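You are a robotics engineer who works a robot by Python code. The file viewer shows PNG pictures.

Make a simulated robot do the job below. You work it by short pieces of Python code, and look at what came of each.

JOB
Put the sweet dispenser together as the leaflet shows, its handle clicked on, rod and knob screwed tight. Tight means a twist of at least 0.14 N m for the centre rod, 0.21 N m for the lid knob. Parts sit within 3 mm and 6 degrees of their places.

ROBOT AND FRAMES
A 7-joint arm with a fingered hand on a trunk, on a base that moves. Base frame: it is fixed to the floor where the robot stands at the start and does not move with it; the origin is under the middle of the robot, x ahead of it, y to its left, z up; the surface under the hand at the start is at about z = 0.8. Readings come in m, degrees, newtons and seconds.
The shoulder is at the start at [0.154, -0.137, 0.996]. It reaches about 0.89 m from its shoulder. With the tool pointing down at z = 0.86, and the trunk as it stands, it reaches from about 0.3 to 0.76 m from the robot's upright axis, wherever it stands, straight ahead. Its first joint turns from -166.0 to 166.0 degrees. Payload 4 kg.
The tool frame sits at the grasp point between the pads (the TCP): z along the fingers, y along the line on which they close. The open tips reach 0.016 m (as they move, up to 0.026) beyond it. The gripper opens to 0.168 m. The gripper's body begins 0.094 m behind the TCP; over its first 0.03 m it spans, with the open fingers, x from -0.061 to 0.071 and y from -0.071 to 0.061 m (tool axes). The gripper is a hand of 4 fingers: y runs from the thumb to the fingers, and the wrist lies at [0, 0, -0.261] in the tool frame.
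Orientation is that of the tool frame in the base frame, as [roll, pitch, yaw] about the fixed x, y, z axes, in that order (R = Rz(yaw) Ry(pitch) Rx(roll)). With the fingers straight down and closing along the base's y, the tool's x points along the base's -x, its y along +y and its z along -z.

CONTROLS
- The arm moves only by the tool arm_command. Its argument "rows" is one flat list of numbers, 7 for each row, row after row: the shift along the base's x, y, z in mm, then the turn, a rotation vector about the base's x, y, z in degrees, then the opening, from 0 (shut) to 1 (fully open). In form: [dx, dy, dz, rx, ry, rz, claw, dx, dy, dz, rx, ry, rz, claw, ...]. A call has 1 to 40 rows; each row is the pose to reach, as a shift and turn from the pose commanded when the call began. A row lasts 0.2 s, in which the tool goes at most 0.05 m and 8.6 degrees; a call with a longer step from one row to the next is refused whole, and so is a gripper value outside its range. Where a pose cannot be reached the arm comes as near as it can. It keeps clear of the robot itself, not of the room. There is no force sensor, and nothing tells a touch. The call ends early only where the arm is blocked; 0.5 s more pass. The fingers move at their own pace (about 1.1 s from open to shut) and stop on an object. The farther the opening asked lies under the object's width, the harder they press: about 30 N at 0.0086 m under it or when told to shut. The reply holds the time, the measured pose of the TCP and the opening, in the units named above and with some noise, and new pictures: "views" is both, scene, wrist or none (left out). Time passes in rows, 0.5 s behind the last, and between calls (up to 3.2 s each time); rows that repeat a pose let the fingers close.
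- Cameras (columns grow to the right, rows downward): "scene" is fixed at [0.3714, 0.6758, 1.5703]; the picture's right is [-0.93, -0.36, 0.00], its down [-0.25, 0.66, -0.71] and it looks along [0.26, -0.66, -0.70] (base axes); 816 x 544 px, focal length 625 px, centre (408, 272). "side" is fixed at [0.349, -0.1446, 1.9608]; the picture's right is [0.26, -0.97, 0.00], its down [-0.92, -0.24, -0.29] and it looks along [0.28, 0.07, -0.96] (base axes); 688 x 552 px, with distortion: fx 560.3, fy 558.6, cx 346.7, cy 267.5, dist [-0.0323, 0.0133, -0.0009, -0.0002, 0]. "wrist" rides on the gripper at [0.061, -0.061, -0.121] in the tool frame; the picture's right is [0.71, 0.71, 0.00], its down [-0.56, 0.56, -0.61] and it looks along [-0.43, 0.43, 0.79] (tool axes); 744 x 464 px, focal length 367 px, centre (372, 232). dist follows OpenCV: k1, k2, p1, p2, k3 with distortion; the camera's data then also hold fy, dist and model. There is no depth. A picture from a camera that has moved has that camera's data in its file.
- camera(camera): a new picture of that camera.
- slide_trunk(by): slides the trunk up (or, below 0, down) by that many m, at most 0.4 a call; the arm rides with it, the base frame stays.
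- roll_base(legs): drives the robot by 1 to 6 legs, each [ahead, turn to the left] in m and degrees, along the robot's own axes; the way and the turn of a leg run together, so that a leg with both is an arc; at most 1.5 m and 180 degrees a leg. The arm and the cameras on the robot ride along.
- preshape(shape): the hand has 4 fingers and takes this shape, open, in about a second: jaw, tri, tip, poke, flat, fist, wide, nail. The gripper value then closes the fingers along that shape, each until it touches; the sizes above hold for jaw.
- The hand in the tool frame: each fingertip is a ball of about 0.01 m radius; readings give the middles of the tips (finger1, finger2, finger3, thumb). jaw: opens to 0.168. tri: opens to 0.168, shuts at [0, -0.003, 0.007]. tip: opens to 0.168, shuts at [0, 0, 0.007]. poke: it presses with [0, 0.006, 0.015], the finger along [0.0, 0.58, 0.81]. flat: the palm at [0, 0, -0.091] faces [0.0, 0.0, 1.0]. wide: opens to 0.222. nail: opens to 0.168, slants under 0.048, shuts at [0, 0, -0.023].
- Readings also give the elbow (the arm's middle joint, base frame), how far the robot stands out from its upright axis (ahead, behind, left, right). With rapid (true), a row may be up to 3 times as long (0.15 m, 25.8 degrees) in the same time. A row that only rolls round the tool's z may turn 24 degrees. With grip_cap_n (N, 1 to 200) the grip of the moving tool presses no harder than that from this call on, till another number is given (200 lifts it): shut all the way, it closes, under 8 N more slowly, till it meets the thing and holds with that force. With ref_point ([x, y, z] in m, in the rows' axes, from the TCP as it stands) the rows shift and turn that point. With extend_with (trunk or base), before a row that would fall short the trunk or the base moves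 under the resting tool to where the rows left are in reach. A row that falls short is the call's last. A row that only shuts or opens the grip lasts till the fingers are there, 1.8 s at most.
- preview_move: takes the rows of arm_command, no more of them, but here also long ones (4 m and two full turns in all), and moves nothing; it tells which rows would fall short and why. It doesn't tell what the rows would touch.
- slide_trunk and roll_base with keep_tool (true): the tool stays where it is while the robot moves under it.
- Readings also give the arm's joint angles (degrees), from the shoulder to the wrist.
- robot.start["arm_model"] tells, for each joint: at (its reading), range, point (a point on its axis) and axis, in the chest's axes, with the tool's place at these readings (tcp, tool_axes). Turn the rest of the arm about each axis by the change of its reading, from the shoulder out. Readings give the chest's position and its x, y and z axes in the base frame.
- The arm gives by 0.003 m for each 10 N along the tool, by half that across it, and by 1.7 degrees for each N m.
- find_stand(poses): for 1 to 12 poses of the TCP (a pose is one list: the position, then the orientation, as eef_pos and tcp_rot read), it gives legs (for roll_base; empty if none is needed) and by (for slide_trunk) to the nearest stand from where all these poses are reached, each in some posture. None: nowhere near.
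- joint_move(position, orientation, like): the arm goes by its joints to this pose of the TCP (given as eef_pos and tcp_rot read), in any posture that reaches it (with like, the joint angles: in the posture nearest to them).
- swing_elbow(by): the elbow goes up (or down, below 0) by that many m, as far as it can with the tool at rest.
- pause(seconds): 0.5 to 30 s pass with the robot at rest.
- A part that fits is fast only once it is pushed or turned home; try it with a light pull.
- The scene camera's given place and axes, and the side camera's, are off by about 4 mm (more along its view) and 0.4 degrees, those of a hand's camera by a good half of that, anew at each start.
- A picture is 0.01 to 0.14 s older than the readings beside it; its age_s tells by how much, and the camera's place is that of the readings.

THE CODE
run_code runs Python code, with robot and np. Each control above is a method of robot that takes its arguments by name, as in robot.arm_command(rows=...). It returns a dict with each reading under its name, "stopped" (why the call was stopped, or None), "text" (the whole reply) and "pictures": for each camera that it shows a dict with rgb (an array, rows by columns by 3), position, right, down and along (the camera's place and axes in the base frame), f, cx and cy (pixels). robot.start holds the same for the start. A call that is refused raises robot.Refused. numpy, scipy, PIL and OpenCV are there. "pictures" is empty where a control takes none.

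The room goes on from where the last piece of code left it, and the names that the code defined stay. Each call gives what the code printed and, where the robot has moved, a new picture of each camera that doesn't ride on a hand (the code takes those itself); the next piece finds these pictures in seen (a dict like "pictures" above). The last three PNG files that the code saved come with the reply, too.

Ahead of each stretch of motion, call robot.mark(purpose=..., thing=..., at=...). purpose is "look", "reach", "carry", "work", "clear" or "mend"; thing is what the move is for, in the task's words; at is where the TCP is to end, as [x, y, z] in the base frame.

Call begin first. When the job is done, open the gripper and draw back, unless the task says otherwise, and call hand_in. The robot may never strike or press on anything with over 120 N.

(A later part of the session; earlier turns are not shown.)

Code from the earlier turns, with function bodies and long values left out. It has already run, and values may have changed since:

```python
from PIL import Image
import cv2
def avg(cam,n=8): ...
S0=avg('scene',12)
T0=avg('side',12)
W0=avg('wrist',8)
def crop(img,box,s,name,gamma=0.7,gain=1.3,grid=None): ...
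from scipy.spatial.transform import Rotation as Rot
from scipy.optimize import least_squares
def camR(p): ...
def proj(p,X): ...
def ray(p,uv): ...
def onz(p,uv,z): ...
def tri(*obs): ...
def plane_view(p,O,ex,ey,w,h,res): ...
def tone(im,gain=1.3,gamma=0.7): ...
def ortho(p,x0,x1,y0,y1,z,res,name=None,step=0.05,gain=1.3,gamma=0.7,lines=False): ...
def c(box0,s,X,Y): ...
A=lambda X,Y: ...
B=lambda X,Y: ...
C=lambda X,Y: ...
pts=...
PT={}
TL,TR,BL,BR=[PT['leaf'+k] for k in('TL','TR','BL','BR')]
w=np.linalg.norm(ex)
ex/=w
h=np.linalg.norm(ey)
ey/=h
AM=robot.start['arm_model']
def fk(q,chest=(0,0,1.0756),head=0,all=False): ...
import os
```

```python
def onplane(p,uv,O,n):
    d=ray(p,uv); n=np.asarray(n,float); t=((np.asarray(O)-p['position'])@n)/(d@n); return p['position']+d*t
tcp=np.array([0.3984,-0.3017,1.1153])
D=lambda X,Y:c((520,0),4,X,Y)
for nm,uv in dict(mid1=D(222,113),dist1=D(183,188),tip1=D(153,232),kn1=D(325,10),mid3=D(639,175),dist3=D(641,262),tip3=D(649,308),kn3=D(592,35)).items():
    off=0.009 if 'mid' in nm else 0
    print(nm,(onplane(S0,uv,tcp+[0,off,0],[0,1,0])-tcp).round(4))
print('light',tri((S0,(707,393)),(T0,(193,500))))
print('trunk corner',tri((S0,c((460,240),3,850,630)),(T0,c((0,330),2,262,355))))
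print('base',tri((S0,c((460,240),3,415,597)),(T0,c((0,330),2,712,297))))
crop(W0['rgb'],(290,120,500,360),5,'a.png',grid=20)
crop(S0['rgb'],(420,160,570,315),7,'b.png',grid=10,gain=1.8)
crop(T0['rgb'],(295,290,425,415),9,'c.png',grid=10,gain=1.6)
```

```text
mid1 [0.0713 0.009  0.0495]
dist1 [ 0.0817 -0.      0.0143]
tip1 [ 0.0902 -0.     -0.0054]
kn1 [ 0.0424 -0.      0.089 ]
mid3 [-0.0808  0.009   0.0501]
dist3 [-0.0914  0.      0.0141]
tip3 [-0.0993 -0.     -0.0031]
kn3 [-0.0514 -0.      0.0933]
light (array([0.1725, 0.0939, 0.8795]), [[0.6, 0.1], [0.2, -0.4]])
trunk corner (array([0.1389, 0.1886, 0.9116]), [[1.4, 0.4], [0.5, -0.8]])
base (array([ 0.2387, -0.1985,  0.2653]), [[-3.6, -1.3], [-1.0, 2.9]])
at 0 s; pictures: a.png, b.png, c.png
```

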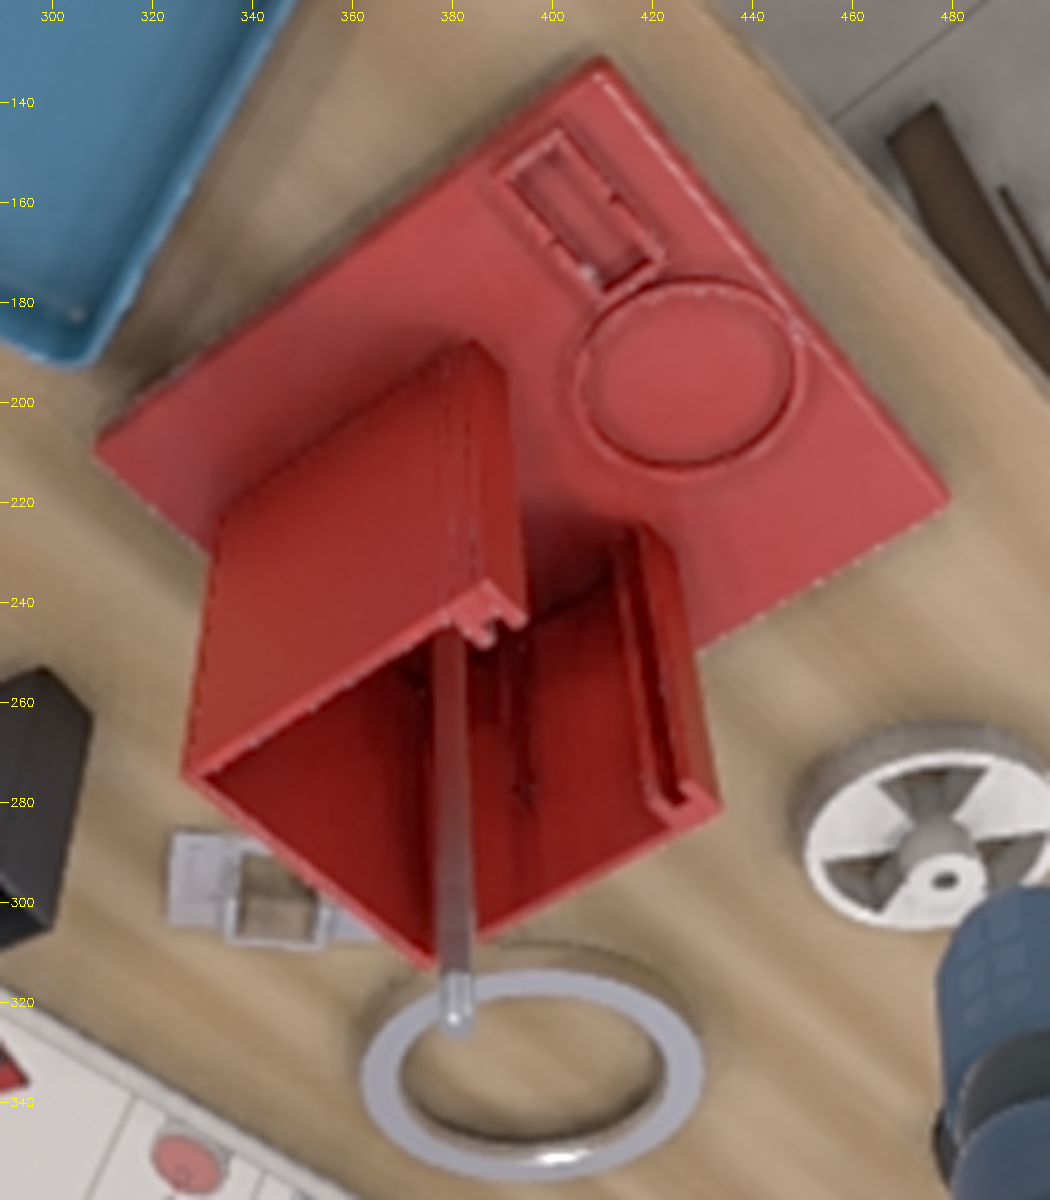

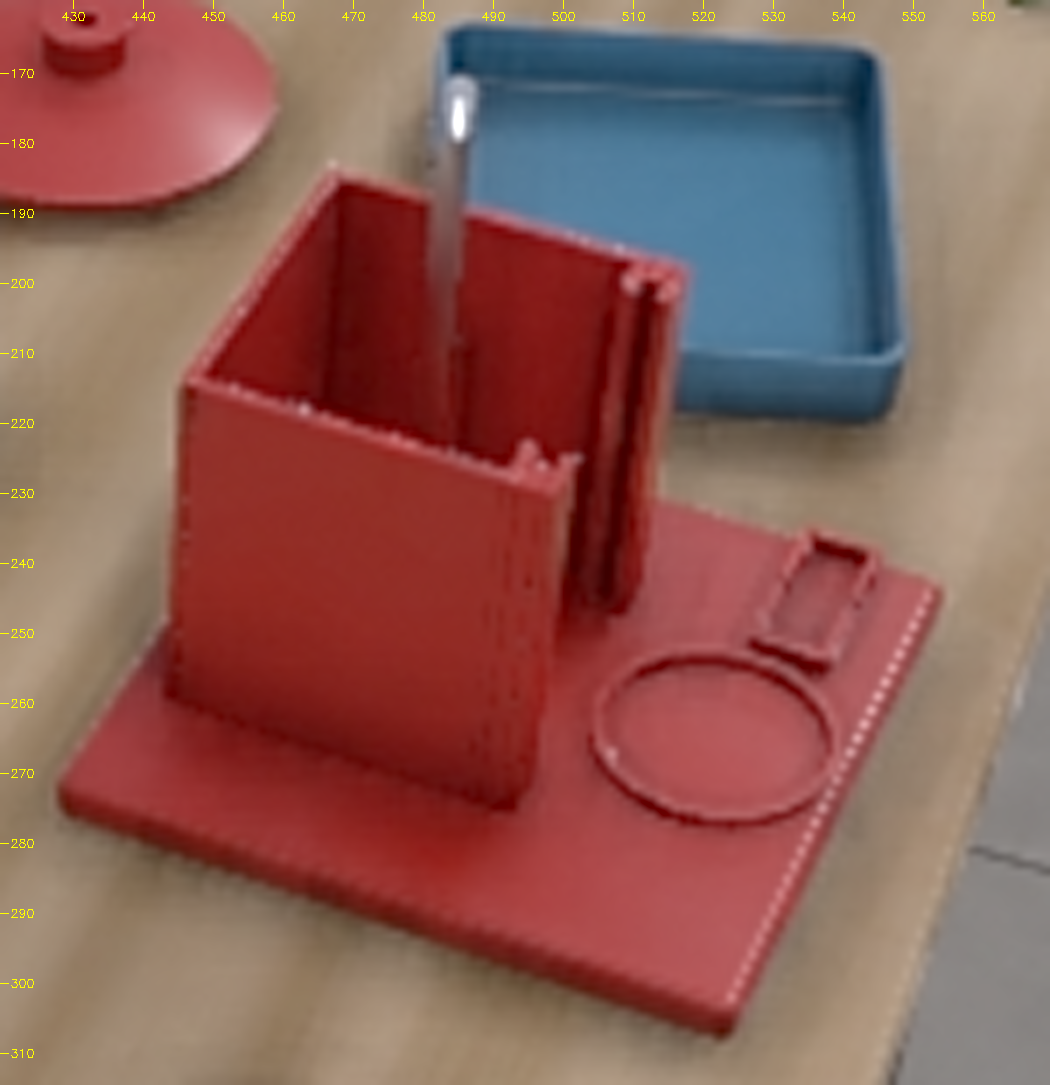

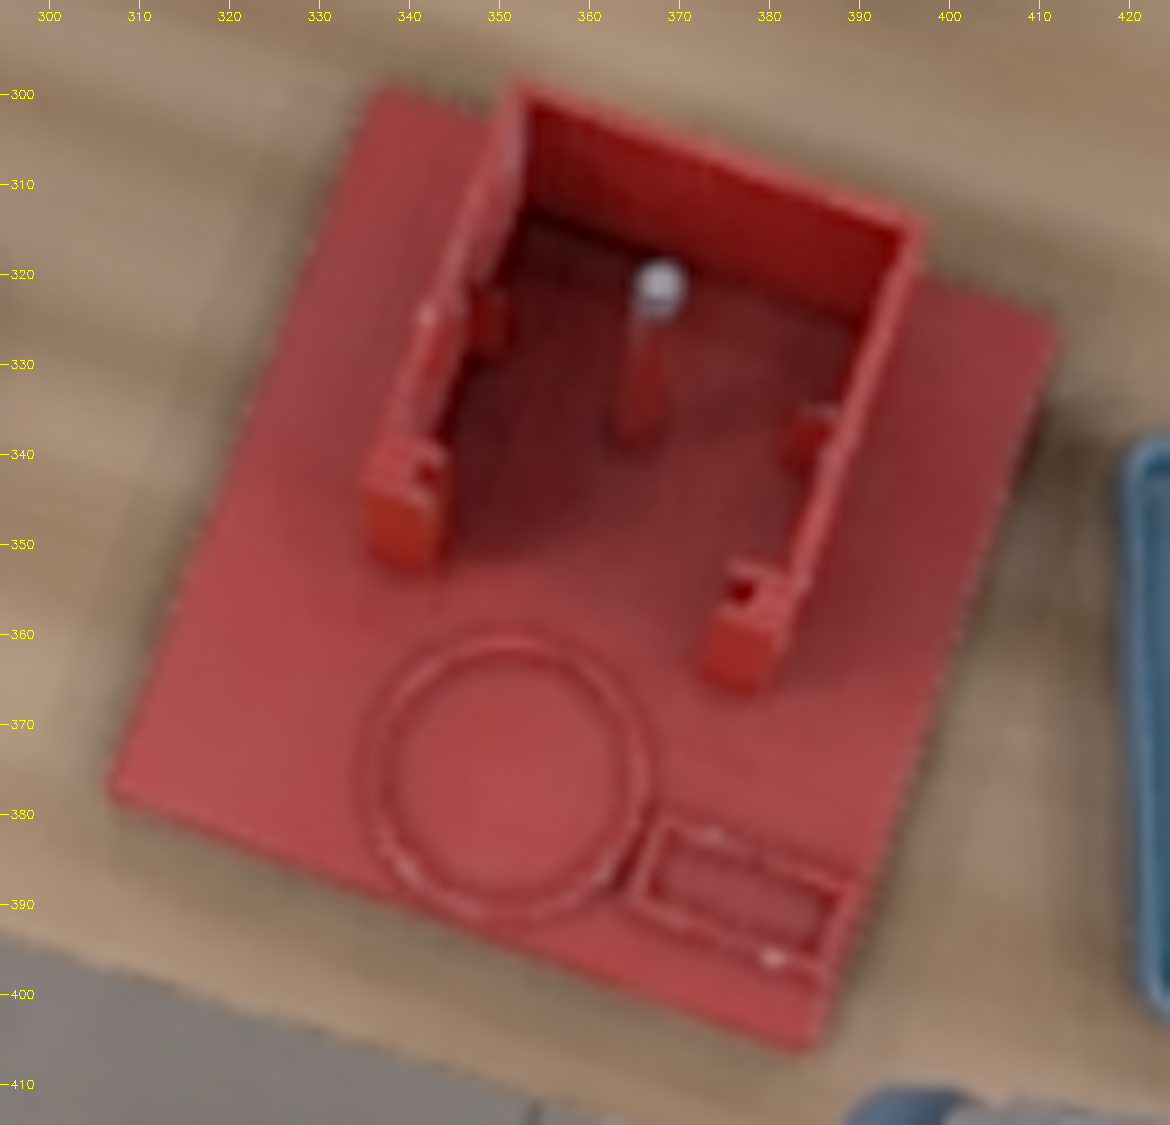

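```python
from scipy.spatial.transform import Slerp
import pickle
def Rz(a): return Rot.from_euler('z',a,degrees=True).as_matrix()
def Rv(ax,a): ax=np.asarray(ax,float); return Rot.from_rotvec(ax/np.linalg.norm(ax)*np.radians(a)).as_matrix()
RX=np.diag([1.,-1,-1])
def Raz(az): return Rz(az+135)@RX
def eul(R): return Rot.from_matrix(R).as_euler('xyz',degrees=True)
def frome(e): return Rot.from_euler('xyz',e,degrees=True).as_matrix()
def ang(A_,B_): return np.degrees(Rot.from_matrix(A_@B_.T).magnitude())
ST=dict(p=np.array([0.3984,-0.3017,1.1153]),R=Raz(45),o=1.0,last=robot.start)
OW=0.168
def plan(wps,W=2.0,start=None):
    # wps: (pos,R,opening in m or None,speed factor)
    s=start or ST
    P_=[s['p']];Rs=[s['R']];O=[s['o']];T=[0.]
    for w in wps:
        p=P_[-1] if w[0] is None else np.array(w[0],float); R=Rs[-1] if w[1] is None else w[1]
        o=O[-1] if (len(w)<3 or w[2] is None) else min(1,w[2]/OW); v=w[3] if len(w)>3 else 1
        rv=Rot.from_matrix(Rs[-1].T@R).as_rotvec(degrees=True)
        lim=18 if np.linalg.norm(rv[:2])<0.01 and np.linalg.norm(p-P_[-1])<1e-4 else 8.0
        T.append(T[-1]+max(np.linalg.norm(p-P_[-1])/0.044/v,np.linalg.norm(rv)/lim/min(1,v*1.5 if v<0.3 else 1),0.3));P_.append(p);Rs.append(R);O.append(o)
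    T=np.array(T);n=int(np.ceil(T[-1]+W-1e-6));T=T*(n-W)/T[-1]
    sl=Slerp(T,Rot.from_matrix(Rs));P_=np.array(P_);out=[]
    for k in range(1,n+1):
        ts=np.clip(np.linspace(k-W,k,21),0,T[-1])
        out.append((np.array([np.interp(ts,T,P_[:,i]).mean() for i in range(3)]),sl(ts).mean().as_matrix(),float(np.interp(ts,T,O).mean())))
    return out
def torows(ps,s=None):
    s=s or ST; rows=[]
    for p,R,o in ps: rows+=list((p-s['p'])*1000)+list(Rot.from_matrix(R@s['R'].T).as_rotvec(degrees=True))+[float(np.clip(o,0,1))]
    return [float(round(x,4)) for x in rows]
def show(r):
    print('t',r['clock'],'pos',r['eef_pos'],'rot',r['tcp_rot'],'open',r['opening'],'q',r['joint angles'],'stopped',r['stopped'],'err mm',((np.array(r['eef_pos'])-ST['p'])*1000).round(1),'deg',round(ang(frome(r['tcp_rot']),ST['R']),2))
def run(ps,**kw):
    while ps:
        ch,ps=ps[:40],ps[40:]
        r=robot.arm_command(rows=torows(ch),**kw); ST['last']=r
        ST['p'],ST['R'],ST['o']=ch[-1]
        if r['stopped']:
            print('STOPPED',r['text']); sync(r); raise RuntimeError('stopped')
    show(r); return r
def sync(r): ST['p']=np.array(r['eef_pos']);ST['R']=frome(r['tcp_rot']);ST['last']=r
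def go(wps,W=2.0,**kw): return run(plan(wps,W),**kw)
def prev(wps,W=2.0):
    ps=plan(wps,W); n=len(ps)
    if n>40: ps=[ps[i] for i in np.linspace(0,n-1,40).round().astype(int)]
    r=robot.preview_move(rows=torows(ps)); print(n,'rows:',r['text']); return r
def grip(w,cap=None,n=1):
    kw={} if cap is None else dict(grip_cap_n=cap)
    r=run([(ST['p'],ST['R'],w/OW)]*n,**kw); print('tips',r['fingertips']); return r
def mark(purpose,thing,at): robot.mark(purpose=purpose,thing=thing,at=[float(round(x,4)) for x in at])
CAMP=np.array([0.061,-0.061,-0.121])
def avg(cam,n=6):
    ps=[robot.camera(camera=cam)['pictures'][cam] for i in range(n)]
    p=dict(ps[-1]); p['rgb']=np.mean([q['rgb'].astype(np.float32) for q in ps],0)
    for k in('position','right','down','along'): p[k]=np.mean([q[k] for q in ps],0)
    p['sd']=np.std([q['position'] for q in ps],0); p['cam']=cam
    p['cmd']=(ST['p'].copy(),ST['R'].copy()); p['tips']=ST['last'].get('fingertips')
    return p
PIC={}
def snap(name,cams=('wrist','scene','side'),n=6):
    for cm in cams: PIC[name,cm]=avg(cm,n)
    return [PIC[name,cm] for cm in cams]
snap('start',n=10); print(PIC['start','wrist']['sd'],PIC['start','wrist']['position'])
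wp=[([0.582,-0.510,0.90],Raz(25),0.085)]
prev(wp)
mark('reach','dish',[0.582,-0.510,0.818])
go(wp)
w,s,t=snap('dish')
crop(w['rgb'],(0,0,744,464),2,'a.png',gain=1.1,gamma=0.8,grid=50)
crop(s['rgb'],(440,0,640,180),5,'b.png',grid=20)
```

```text
[5.55111512e-17 5.55111512e-17 2.22044605e-16] [ 0.3377 -0.3617  1.2366]
10 rows: would fall short: row 9, 10 (row 9: the arm can't take that pose from this posture; short by 0.012 m and 1.0 degrees; no clear posture reaches the last pose from here; it does with the base 0.1 m ahead and 0.0 to the left; it does with the tool turned by [-5.0, -14.0, 0.0] degrees about the base axes; with extend_with the robot looks for a place from which the rows are in reach)
fingertips at the last pose, as now bent (base frame): [[0.495, -0.478, 0.893], [0.614, -0.423, 0.893], [0.669, -0.542, 0.893], [0.55, -0.597, 0.893]]
t 2.6 pos [0.5681, -0.4962, 0.9131] rot [179.8, 0.0, 161.2] open 0.0834 q [46.0, -2.7, 72.4, 14.6, 4.7, 93.1, -119.1] stopped None err mm [-13.9  13.8  13.1] deg 1.22
at 3 s; pictures: scene, side, a.png, b.png
```

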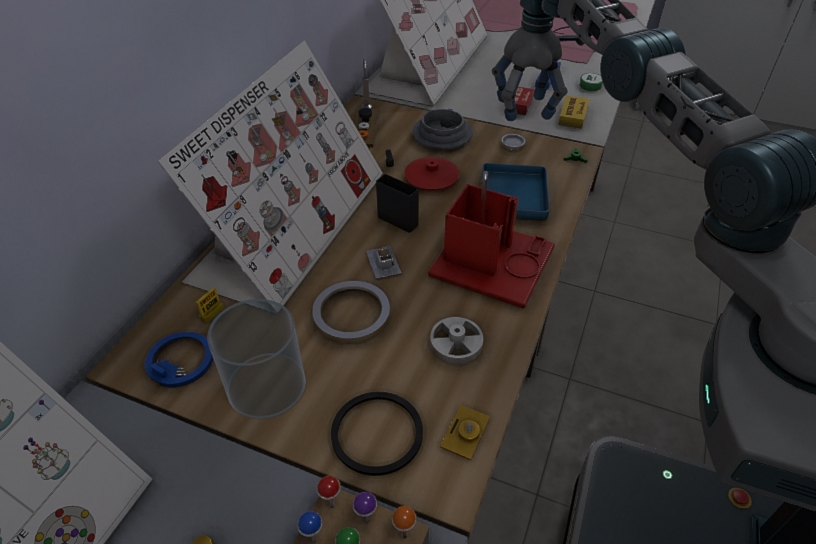

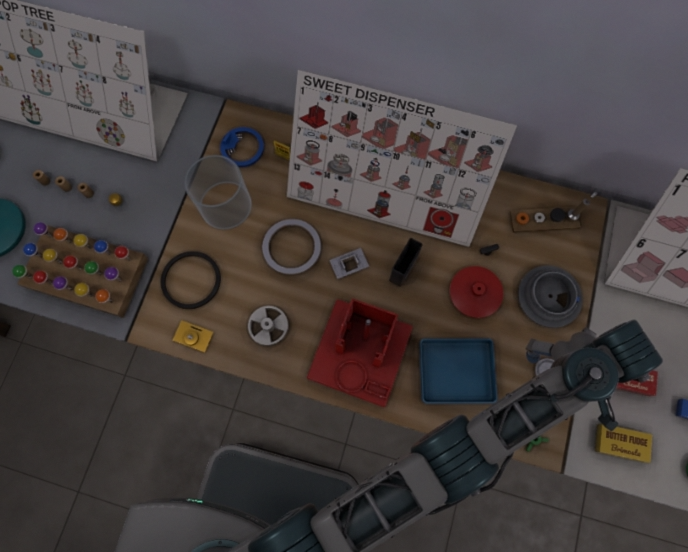

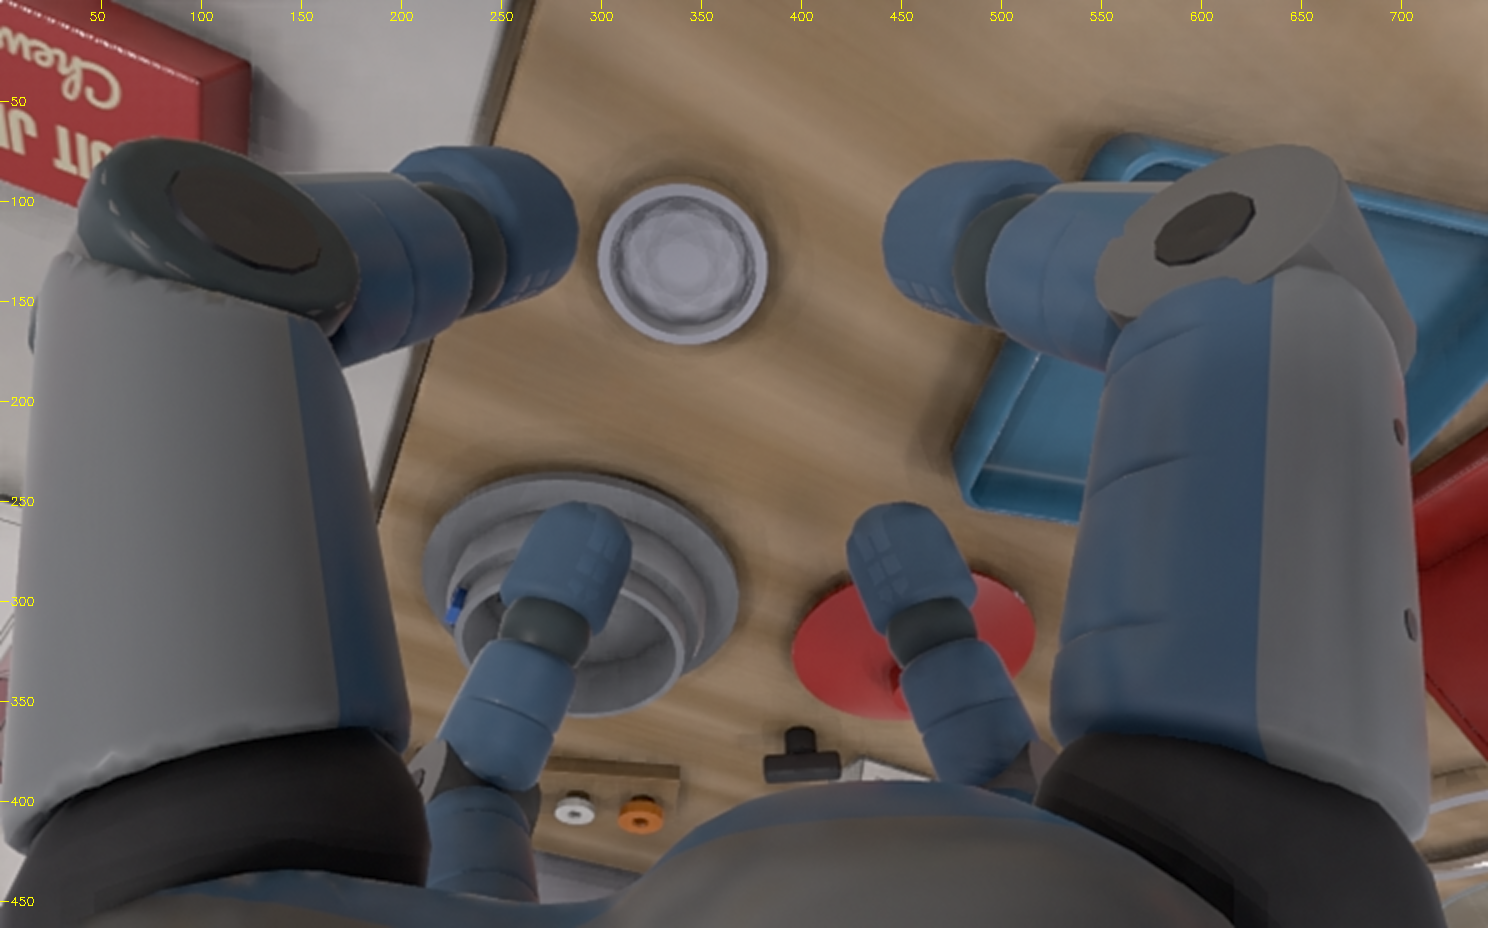

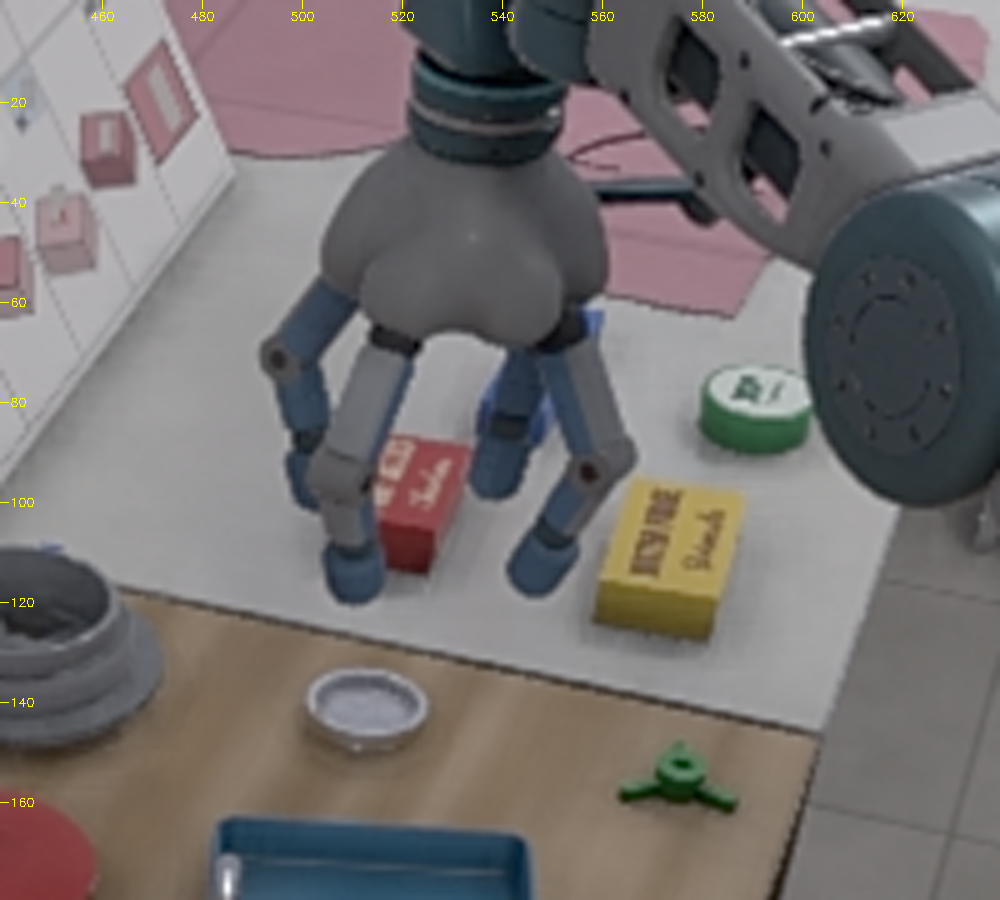

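```python
print(ST['last']['text'])
mark('reach','dish',[0.582,-0.510,0.818])
r=robot.roll_base(legs=[[0.16,0]],keep_tool=True); print(r['text']); sync(r)
def go(wps,W=2.0,check=True,**kw):
    ps=plan(wps,W)
    if check:
        n=len(ps); q=ps if n<=40 else [ps[i] for i in np.linspace(0,n-1,40).round().astype(int)]
        t=robot.preview_move(rows=torows(q))['text']
        if 'would fall short' in t: print(t); raise RuntimeError('short')
    return run(ps,**kw)
w,s,t=snap('dish2')
prev([([0.582,-0.510,0.82],Raz(25),0.085)])
crop(w['rgb'],(260,60,460,210),6,'a.png',gain=1.1,gamma=0.8,grid=20)
crop(s['rgb'],(490,120,600,175),10,'b.png',grid=10)
```

```text
clock: 2.6
eef_pos: [0.5681, -0.4962, 0.9131]
tcp_rot: [179.8, 0.0, 161.2]
opening: 0.0834
shape: jaw
fingertips: [[0.0503, 0.0, 0.0068], [0.0002, 0.0499, 0.0068], [-0.05, 0.0007, 0.0076], [0.0004, -0.053, 0.0061]]
joint angles: [46.0, -2.7, 72.4, 14.6, 4.7, 93.1, -119.1]
elbow: [0.3654, -0.298, 1.1233]
out of reach, approached as far as the arm can: row 9 (row 9: the arm can't take that pose from this posture; short by 0.011 m and 1.0 degrees)
joints allow a turn about the tool's z of: [290.0, -60.0]
trunk travel left (down, up): [-0.56, 0.03]
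robot x, y, heading: [-0.0002, -0.0003, -0.2]
stands out: [0.657, 0.255, 0.267, 0.585]
chest position: [-0.0005, -0.0004, 1.0773]
chest axes: [[1.0, 0.0, -0.0001], [0.0, 1.0, 0.0002], [0.0001, -0.0002, 1.0]]
clock: 6.3
eef_pos: [0.5646, -0.497, 0.9142]
tcp_rot: [179.9, -0.1, 161.1]
opening: 0.0871
shape: jaw
fingertips: [[0.0529, 0.0001, 0.0068], [0.0006, 0.0534, 0.007], [-0.0524, 0.0003, 0.0071], [0.0004, -0.053, 0.0061]]
joint angles: [95.4, -53.1, 45.0, 64.8, -0.3, 70.3, -113.3]
elbow: [0.3592, -0.3101, 1.236]
trunk travel left (down, up): [-0.56, 0.03]
robot x, y, heading: [0.1522, 0.0001, -0.1]
stands out: [0.497, 0.255, 0.267, 0.586]
chest position: [0.1565, -0.0011, 1.0765]
chest axes: [[1.0, -0.0015, 0.0003], [0.0015, 1.0, 0.0001], [-0.0003, -0.0001, 1.0]]
5 rows: every row is in reach
fingertips at the last pose, as now bent (base frame): [[0.533, -0.492, 0.811], [0.601, -0.46, 0.812], [0.633, -0.528, 0.812], [0.565, -0.56, 0.812]]
at 6 s; pictures: scene, side, a.png, b.png
```

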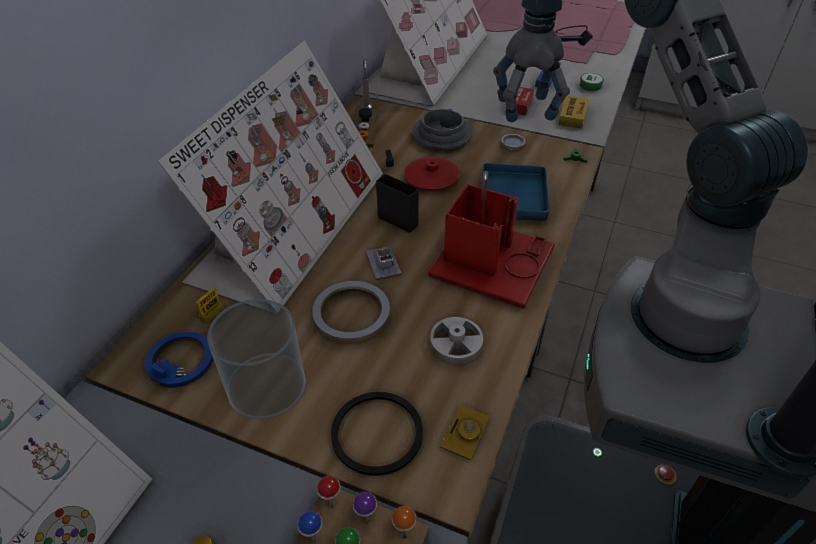

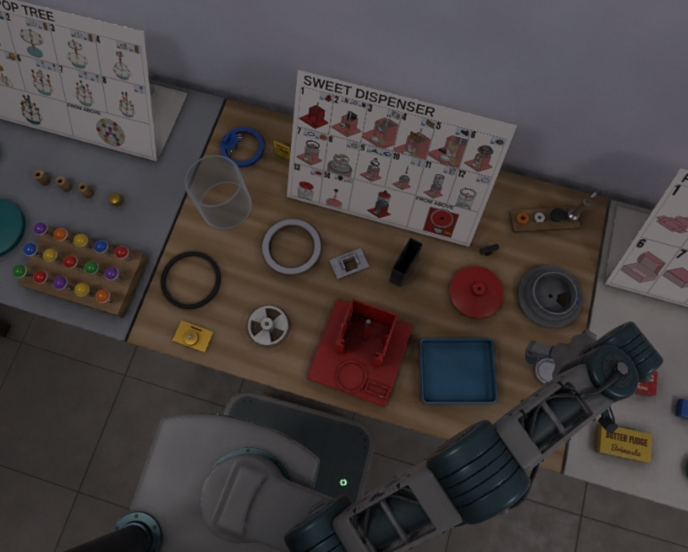

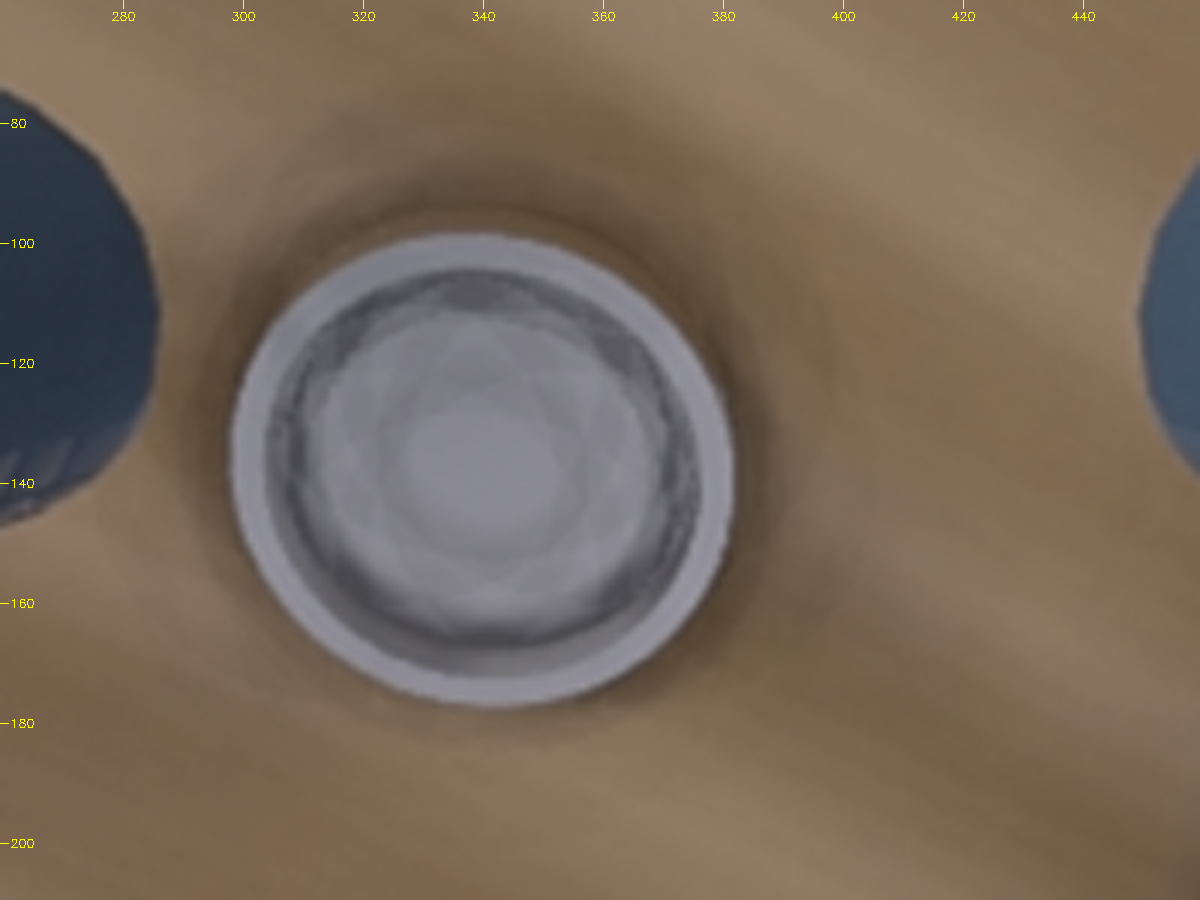

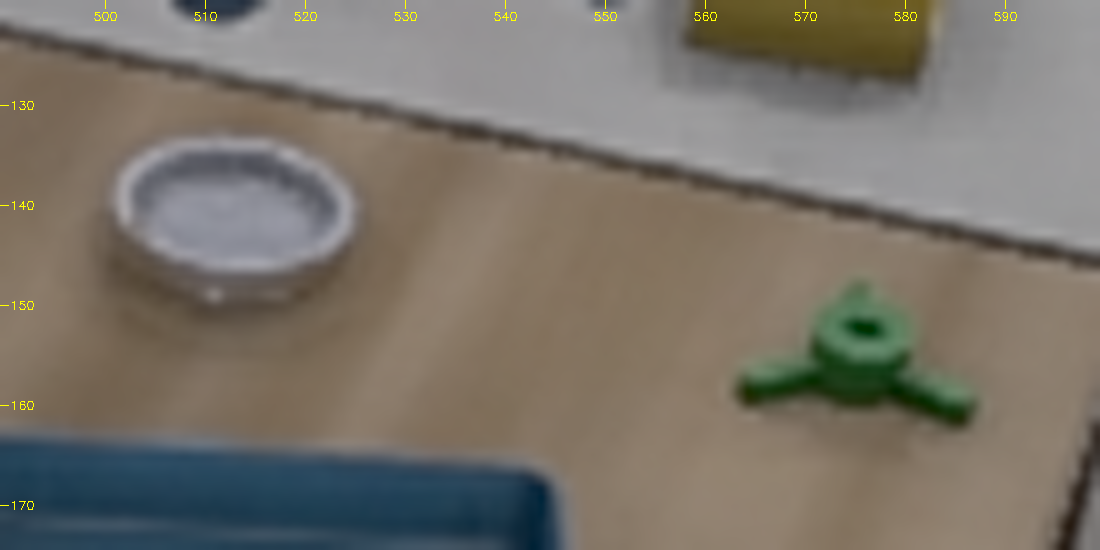

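```python
from scipy.ndimage import map_coordinates, gaussian_filter
CAL={k:np.zeros(6) for k in('wrist','scene','side')}; DP={}
def cor(p,cal=None,dp=None):
    cal=CAL[p['cam']] if cal is None else cal
    R=camR(p); q=dict(p); pos=p['position']+R.T@cal[:3]; R=Rot.from_rotvec(cal[3:]).as_matrix()@R
    if dp is not None:
        pos=pos+dp[:3]; R=R@Rot.from_rotvec(dp[3:]).as_matrix()
    q['position']=pos; q['right'],q['down'],q['along']=R; return q
def G(name,cm): return cor(PIC[name,cm],dp=DP.get((name,cm)))
def edges(p,X,rng=3,sig=0.6,closed=False,pol=None):
    uv=proj(p,X); t=np.gradient(uv,axis=0); n=np.stack([t[:,1],-t[:,0]],1); n/=np.linalg.norm(n,axis=1,keepdims=True)+1e-12
    s=np.arange(-rng,rng+.01,0.2); P_=uv[:,None]+s[None,:,None]*n[:,None]
    key='_sm%.1f'%sig
    img=gaussian_filter(p['rgb'].astype(np.float32),(sig,sig,0))
    pr=lambda Q:np.stack([map_coordinates(img[...,k],[Q[...,1],Q[...,0]],order=3,prefilter=False,mode='nearest') for k in range(3)],-1)
    d=pr(P_+.4*n[:,None])-pr(P_-.4*n[:,None])
    g=np.linalg.norm(d,axis=-1) if pol is None else d@(np.ones(3)*pol/1.7 if np.isscalar(pol) else np.asarray(pol)/np.linalg.norm(pol))
    i=g.argmax(1); ok=(i>0)&(i<len(s)-1); i=np.clip(i,1,len(s)-2); r=np.arange(len(i))
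    a,b,c_=g[r,i-1],g[r,i],g[r,i+1]; off=s[i]+0.2*np.clip(0.5*(a-c_)/(a-2*b+c_-1e-9),-1,1)
    H,W_=img.shape[:2]; ok&=(uv[:,0]>2)&(uv[:,0]<W_-3)&(uv[:,1]>2)&(uv[:,1]<H-3)&(b>1.5)
    return uv+off[:,None]*n,n,ok,b
def circ(cx,cy,z,r,a=None):
    a=np.radians(np.arange(0,360,4) if a is None else a); return np.stack([cx+r*np.cos(a),cy+r*np.sin(a),np.full(len(a),z)],1)
def fitcirc(p,cx,cy,z,r,rng=3,a=None,fixr=False,pol=None,it=3):
    x=np.array([cx,cy,r])
    for k in range(it):
        e,n,ok,b=edges(p,circ(x[0],x[1],z,x[2],a),rng if k==0 else min(rng,1.6),pol=pol)
        f=lambda y:(((proj(p,circ(y[0],y[1],z,r if fixr else y[2],a))-e)*n).sum(1))[ok]
        s=least_squares(f,x,loss='cauchy',f_scale=0.4,x_scale=1e-3); x=s.x
    return x,float(np.median(abs(s.fun))),float(ok.mean())
def overlay(p,curves,box=None,s=4,name=None,gain=1.3,gamma=0.7,pad=15,grid=10):
    uvs=[proj(p,np.atleast_2d(X)) for X in curves]
    H,W_=p['rgb'].shape[:2]
    if box is None:
        al=np.vstack(uvs); box=(int(max(0,al[:,0].min()-pad)),int(max(0,al[:,1].min()-pad)),int(min(W_,al[:,0].max()+pad)),int(min(H,al[:,1].max()+pad)))
    if s is None: s=max(1,min(12,int(900/max(box[2]-box[0],box[3]-box[1]))))
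    im=crop(p['rgb'],box,s,None,gamma,gain,grid)
    for uv in uvs:
        q=(((uv-box[:2]+0.5)*s-0.5)*16).round().astype(np.int32)
        if len(q)==1: cv2.circle(im,tuple(int(v) for v in q[0]),32,(0,255,0),1,cv2.LINE_AA,4)
        else: cv2.polylines(im,[q],False,(0,255,0),1,cv2.LINE_AA,4)
    if name: Image.fromarray(im).save(name)
    return im
def tile(ims,name,cols=None):
    cols=cols or len(ims); rows=[]
    for i in range(0,len(ims),cols):
        g=ims[i:i+cols]; h=max(m.shape[0] for m in g); rows.append(np.hstack([np.pad(m,((0,h-m.shape[0]),(0,4),(0,0))) for m in g]))
    w=max(m.shape[1] for m in rows); Image.fromarray(np.vstack([np.pad(m,((0,4),(0,w-m.shape[1]),(0,0))) for m in rows])).save(name)
OBS={}
def addc(f,key,uv0,z,r,**kw):
    p=G(*key); X=onz(p,uv0,z) if len(uv0)==2 else uv0
    x,res,ok=fitcirc(p,X[0],X[1],z,r,**kw); OBS[f,key]=(proj(p,[x[0],x[1],z]),0.25); print(f,key,x.round(4),round(res,2),round(ok,2))
    return overlay(p,[circ(x[0],x[1],z,x[2])],s=None,pad=6,grid=None)
SS,TT,WS=('start','scene'),('start','side'),('start','wrist')
ims=[addc('dish',('dish2','wrist'),(340,137),0.811,0.0265),addc('dish',('dish','wrist'),(341,131),0.811,0.0265),addc('dish',SS,(513,140),0.811,0.0265,rng=1.5),addc('dish',TT,C(1195,783),0.811,0.0265,rng=1.5),
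addc('wheel',WS,(477,287),0.817,0.0425),addc('wheel',SS,B(1144,376),0.817,0.0425,rng=2),addc('wheel',TT,C(353,646),0.817,0.0425,rng=2),
addc('topring',WS,(396,334),0.812,0.0635),addc('topring',SS,B(774,279),0.812,0.0635,rng=2),addc('topring',TT,C(425,410),0.812,0.0635,rng=2),
addc('recess',WS,(427,193.5),0.815,0.029,rng=2),addc('recess',SS,(521.3,264.3),0.815,0.029,rng=1.5),addc('recess',TT,(350.6,376),0.815,0.029,rng=1.5)]
tile([cv2.resize(m,None,fx=.4,fy=.4,interpolation=cv2.INTER_AREA) for m in ims],'a.png',4)
crop(PIC['dish2','wrist']['rgb'],(190,220,530,440),4,'b.png',grid=20)
```

```text
dish ('dish2', 'wrist') [ 0.586  -0.5075  0.027 ] 0.05 1.0
dish ('dish', 'wrist') [ 0.587 -0.507  0.027] 0.08 1.0
dish ('start', 'scene') [ 0.5768 -0.5054  0.0241] 0.21 0.99
dish ('start', 'side') [ 0.5794 -0.5092  0.0267] 0.04 1.0
wheel ('start', 'wrist') [0.5302 0.0737 0.0418] 0.06 0.91
wheel ('start', 'scene') [0.5227 0.0707 0.0411] 0.06 1.0
wheel ('start', 'side') [0.5239 0.0705 0.0414] 0.06 1.0
topring ('start', 'wrist') [0.7142 0.0787 0.064 ] 0.04 0.98
topring ('start', 'scene') [0.7028 0.0712 0.0629] 0.06 1.0
topring ('start', 'side') [0.7047 0.0735 0.0632] 0.05 1.0
recess ('start', 'wrist') [ 0.4732 -0.1208  0.0297] 0.2 0.97
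recess ('start', 'scene') [ 0.4667 -0.1253  0.0294] 0.09 0.91
recess ('start', 'side') [ 0.4671 -0.125   0.0294] 0.25 0.71
at 6 s; pictures: a.png, b.png
```

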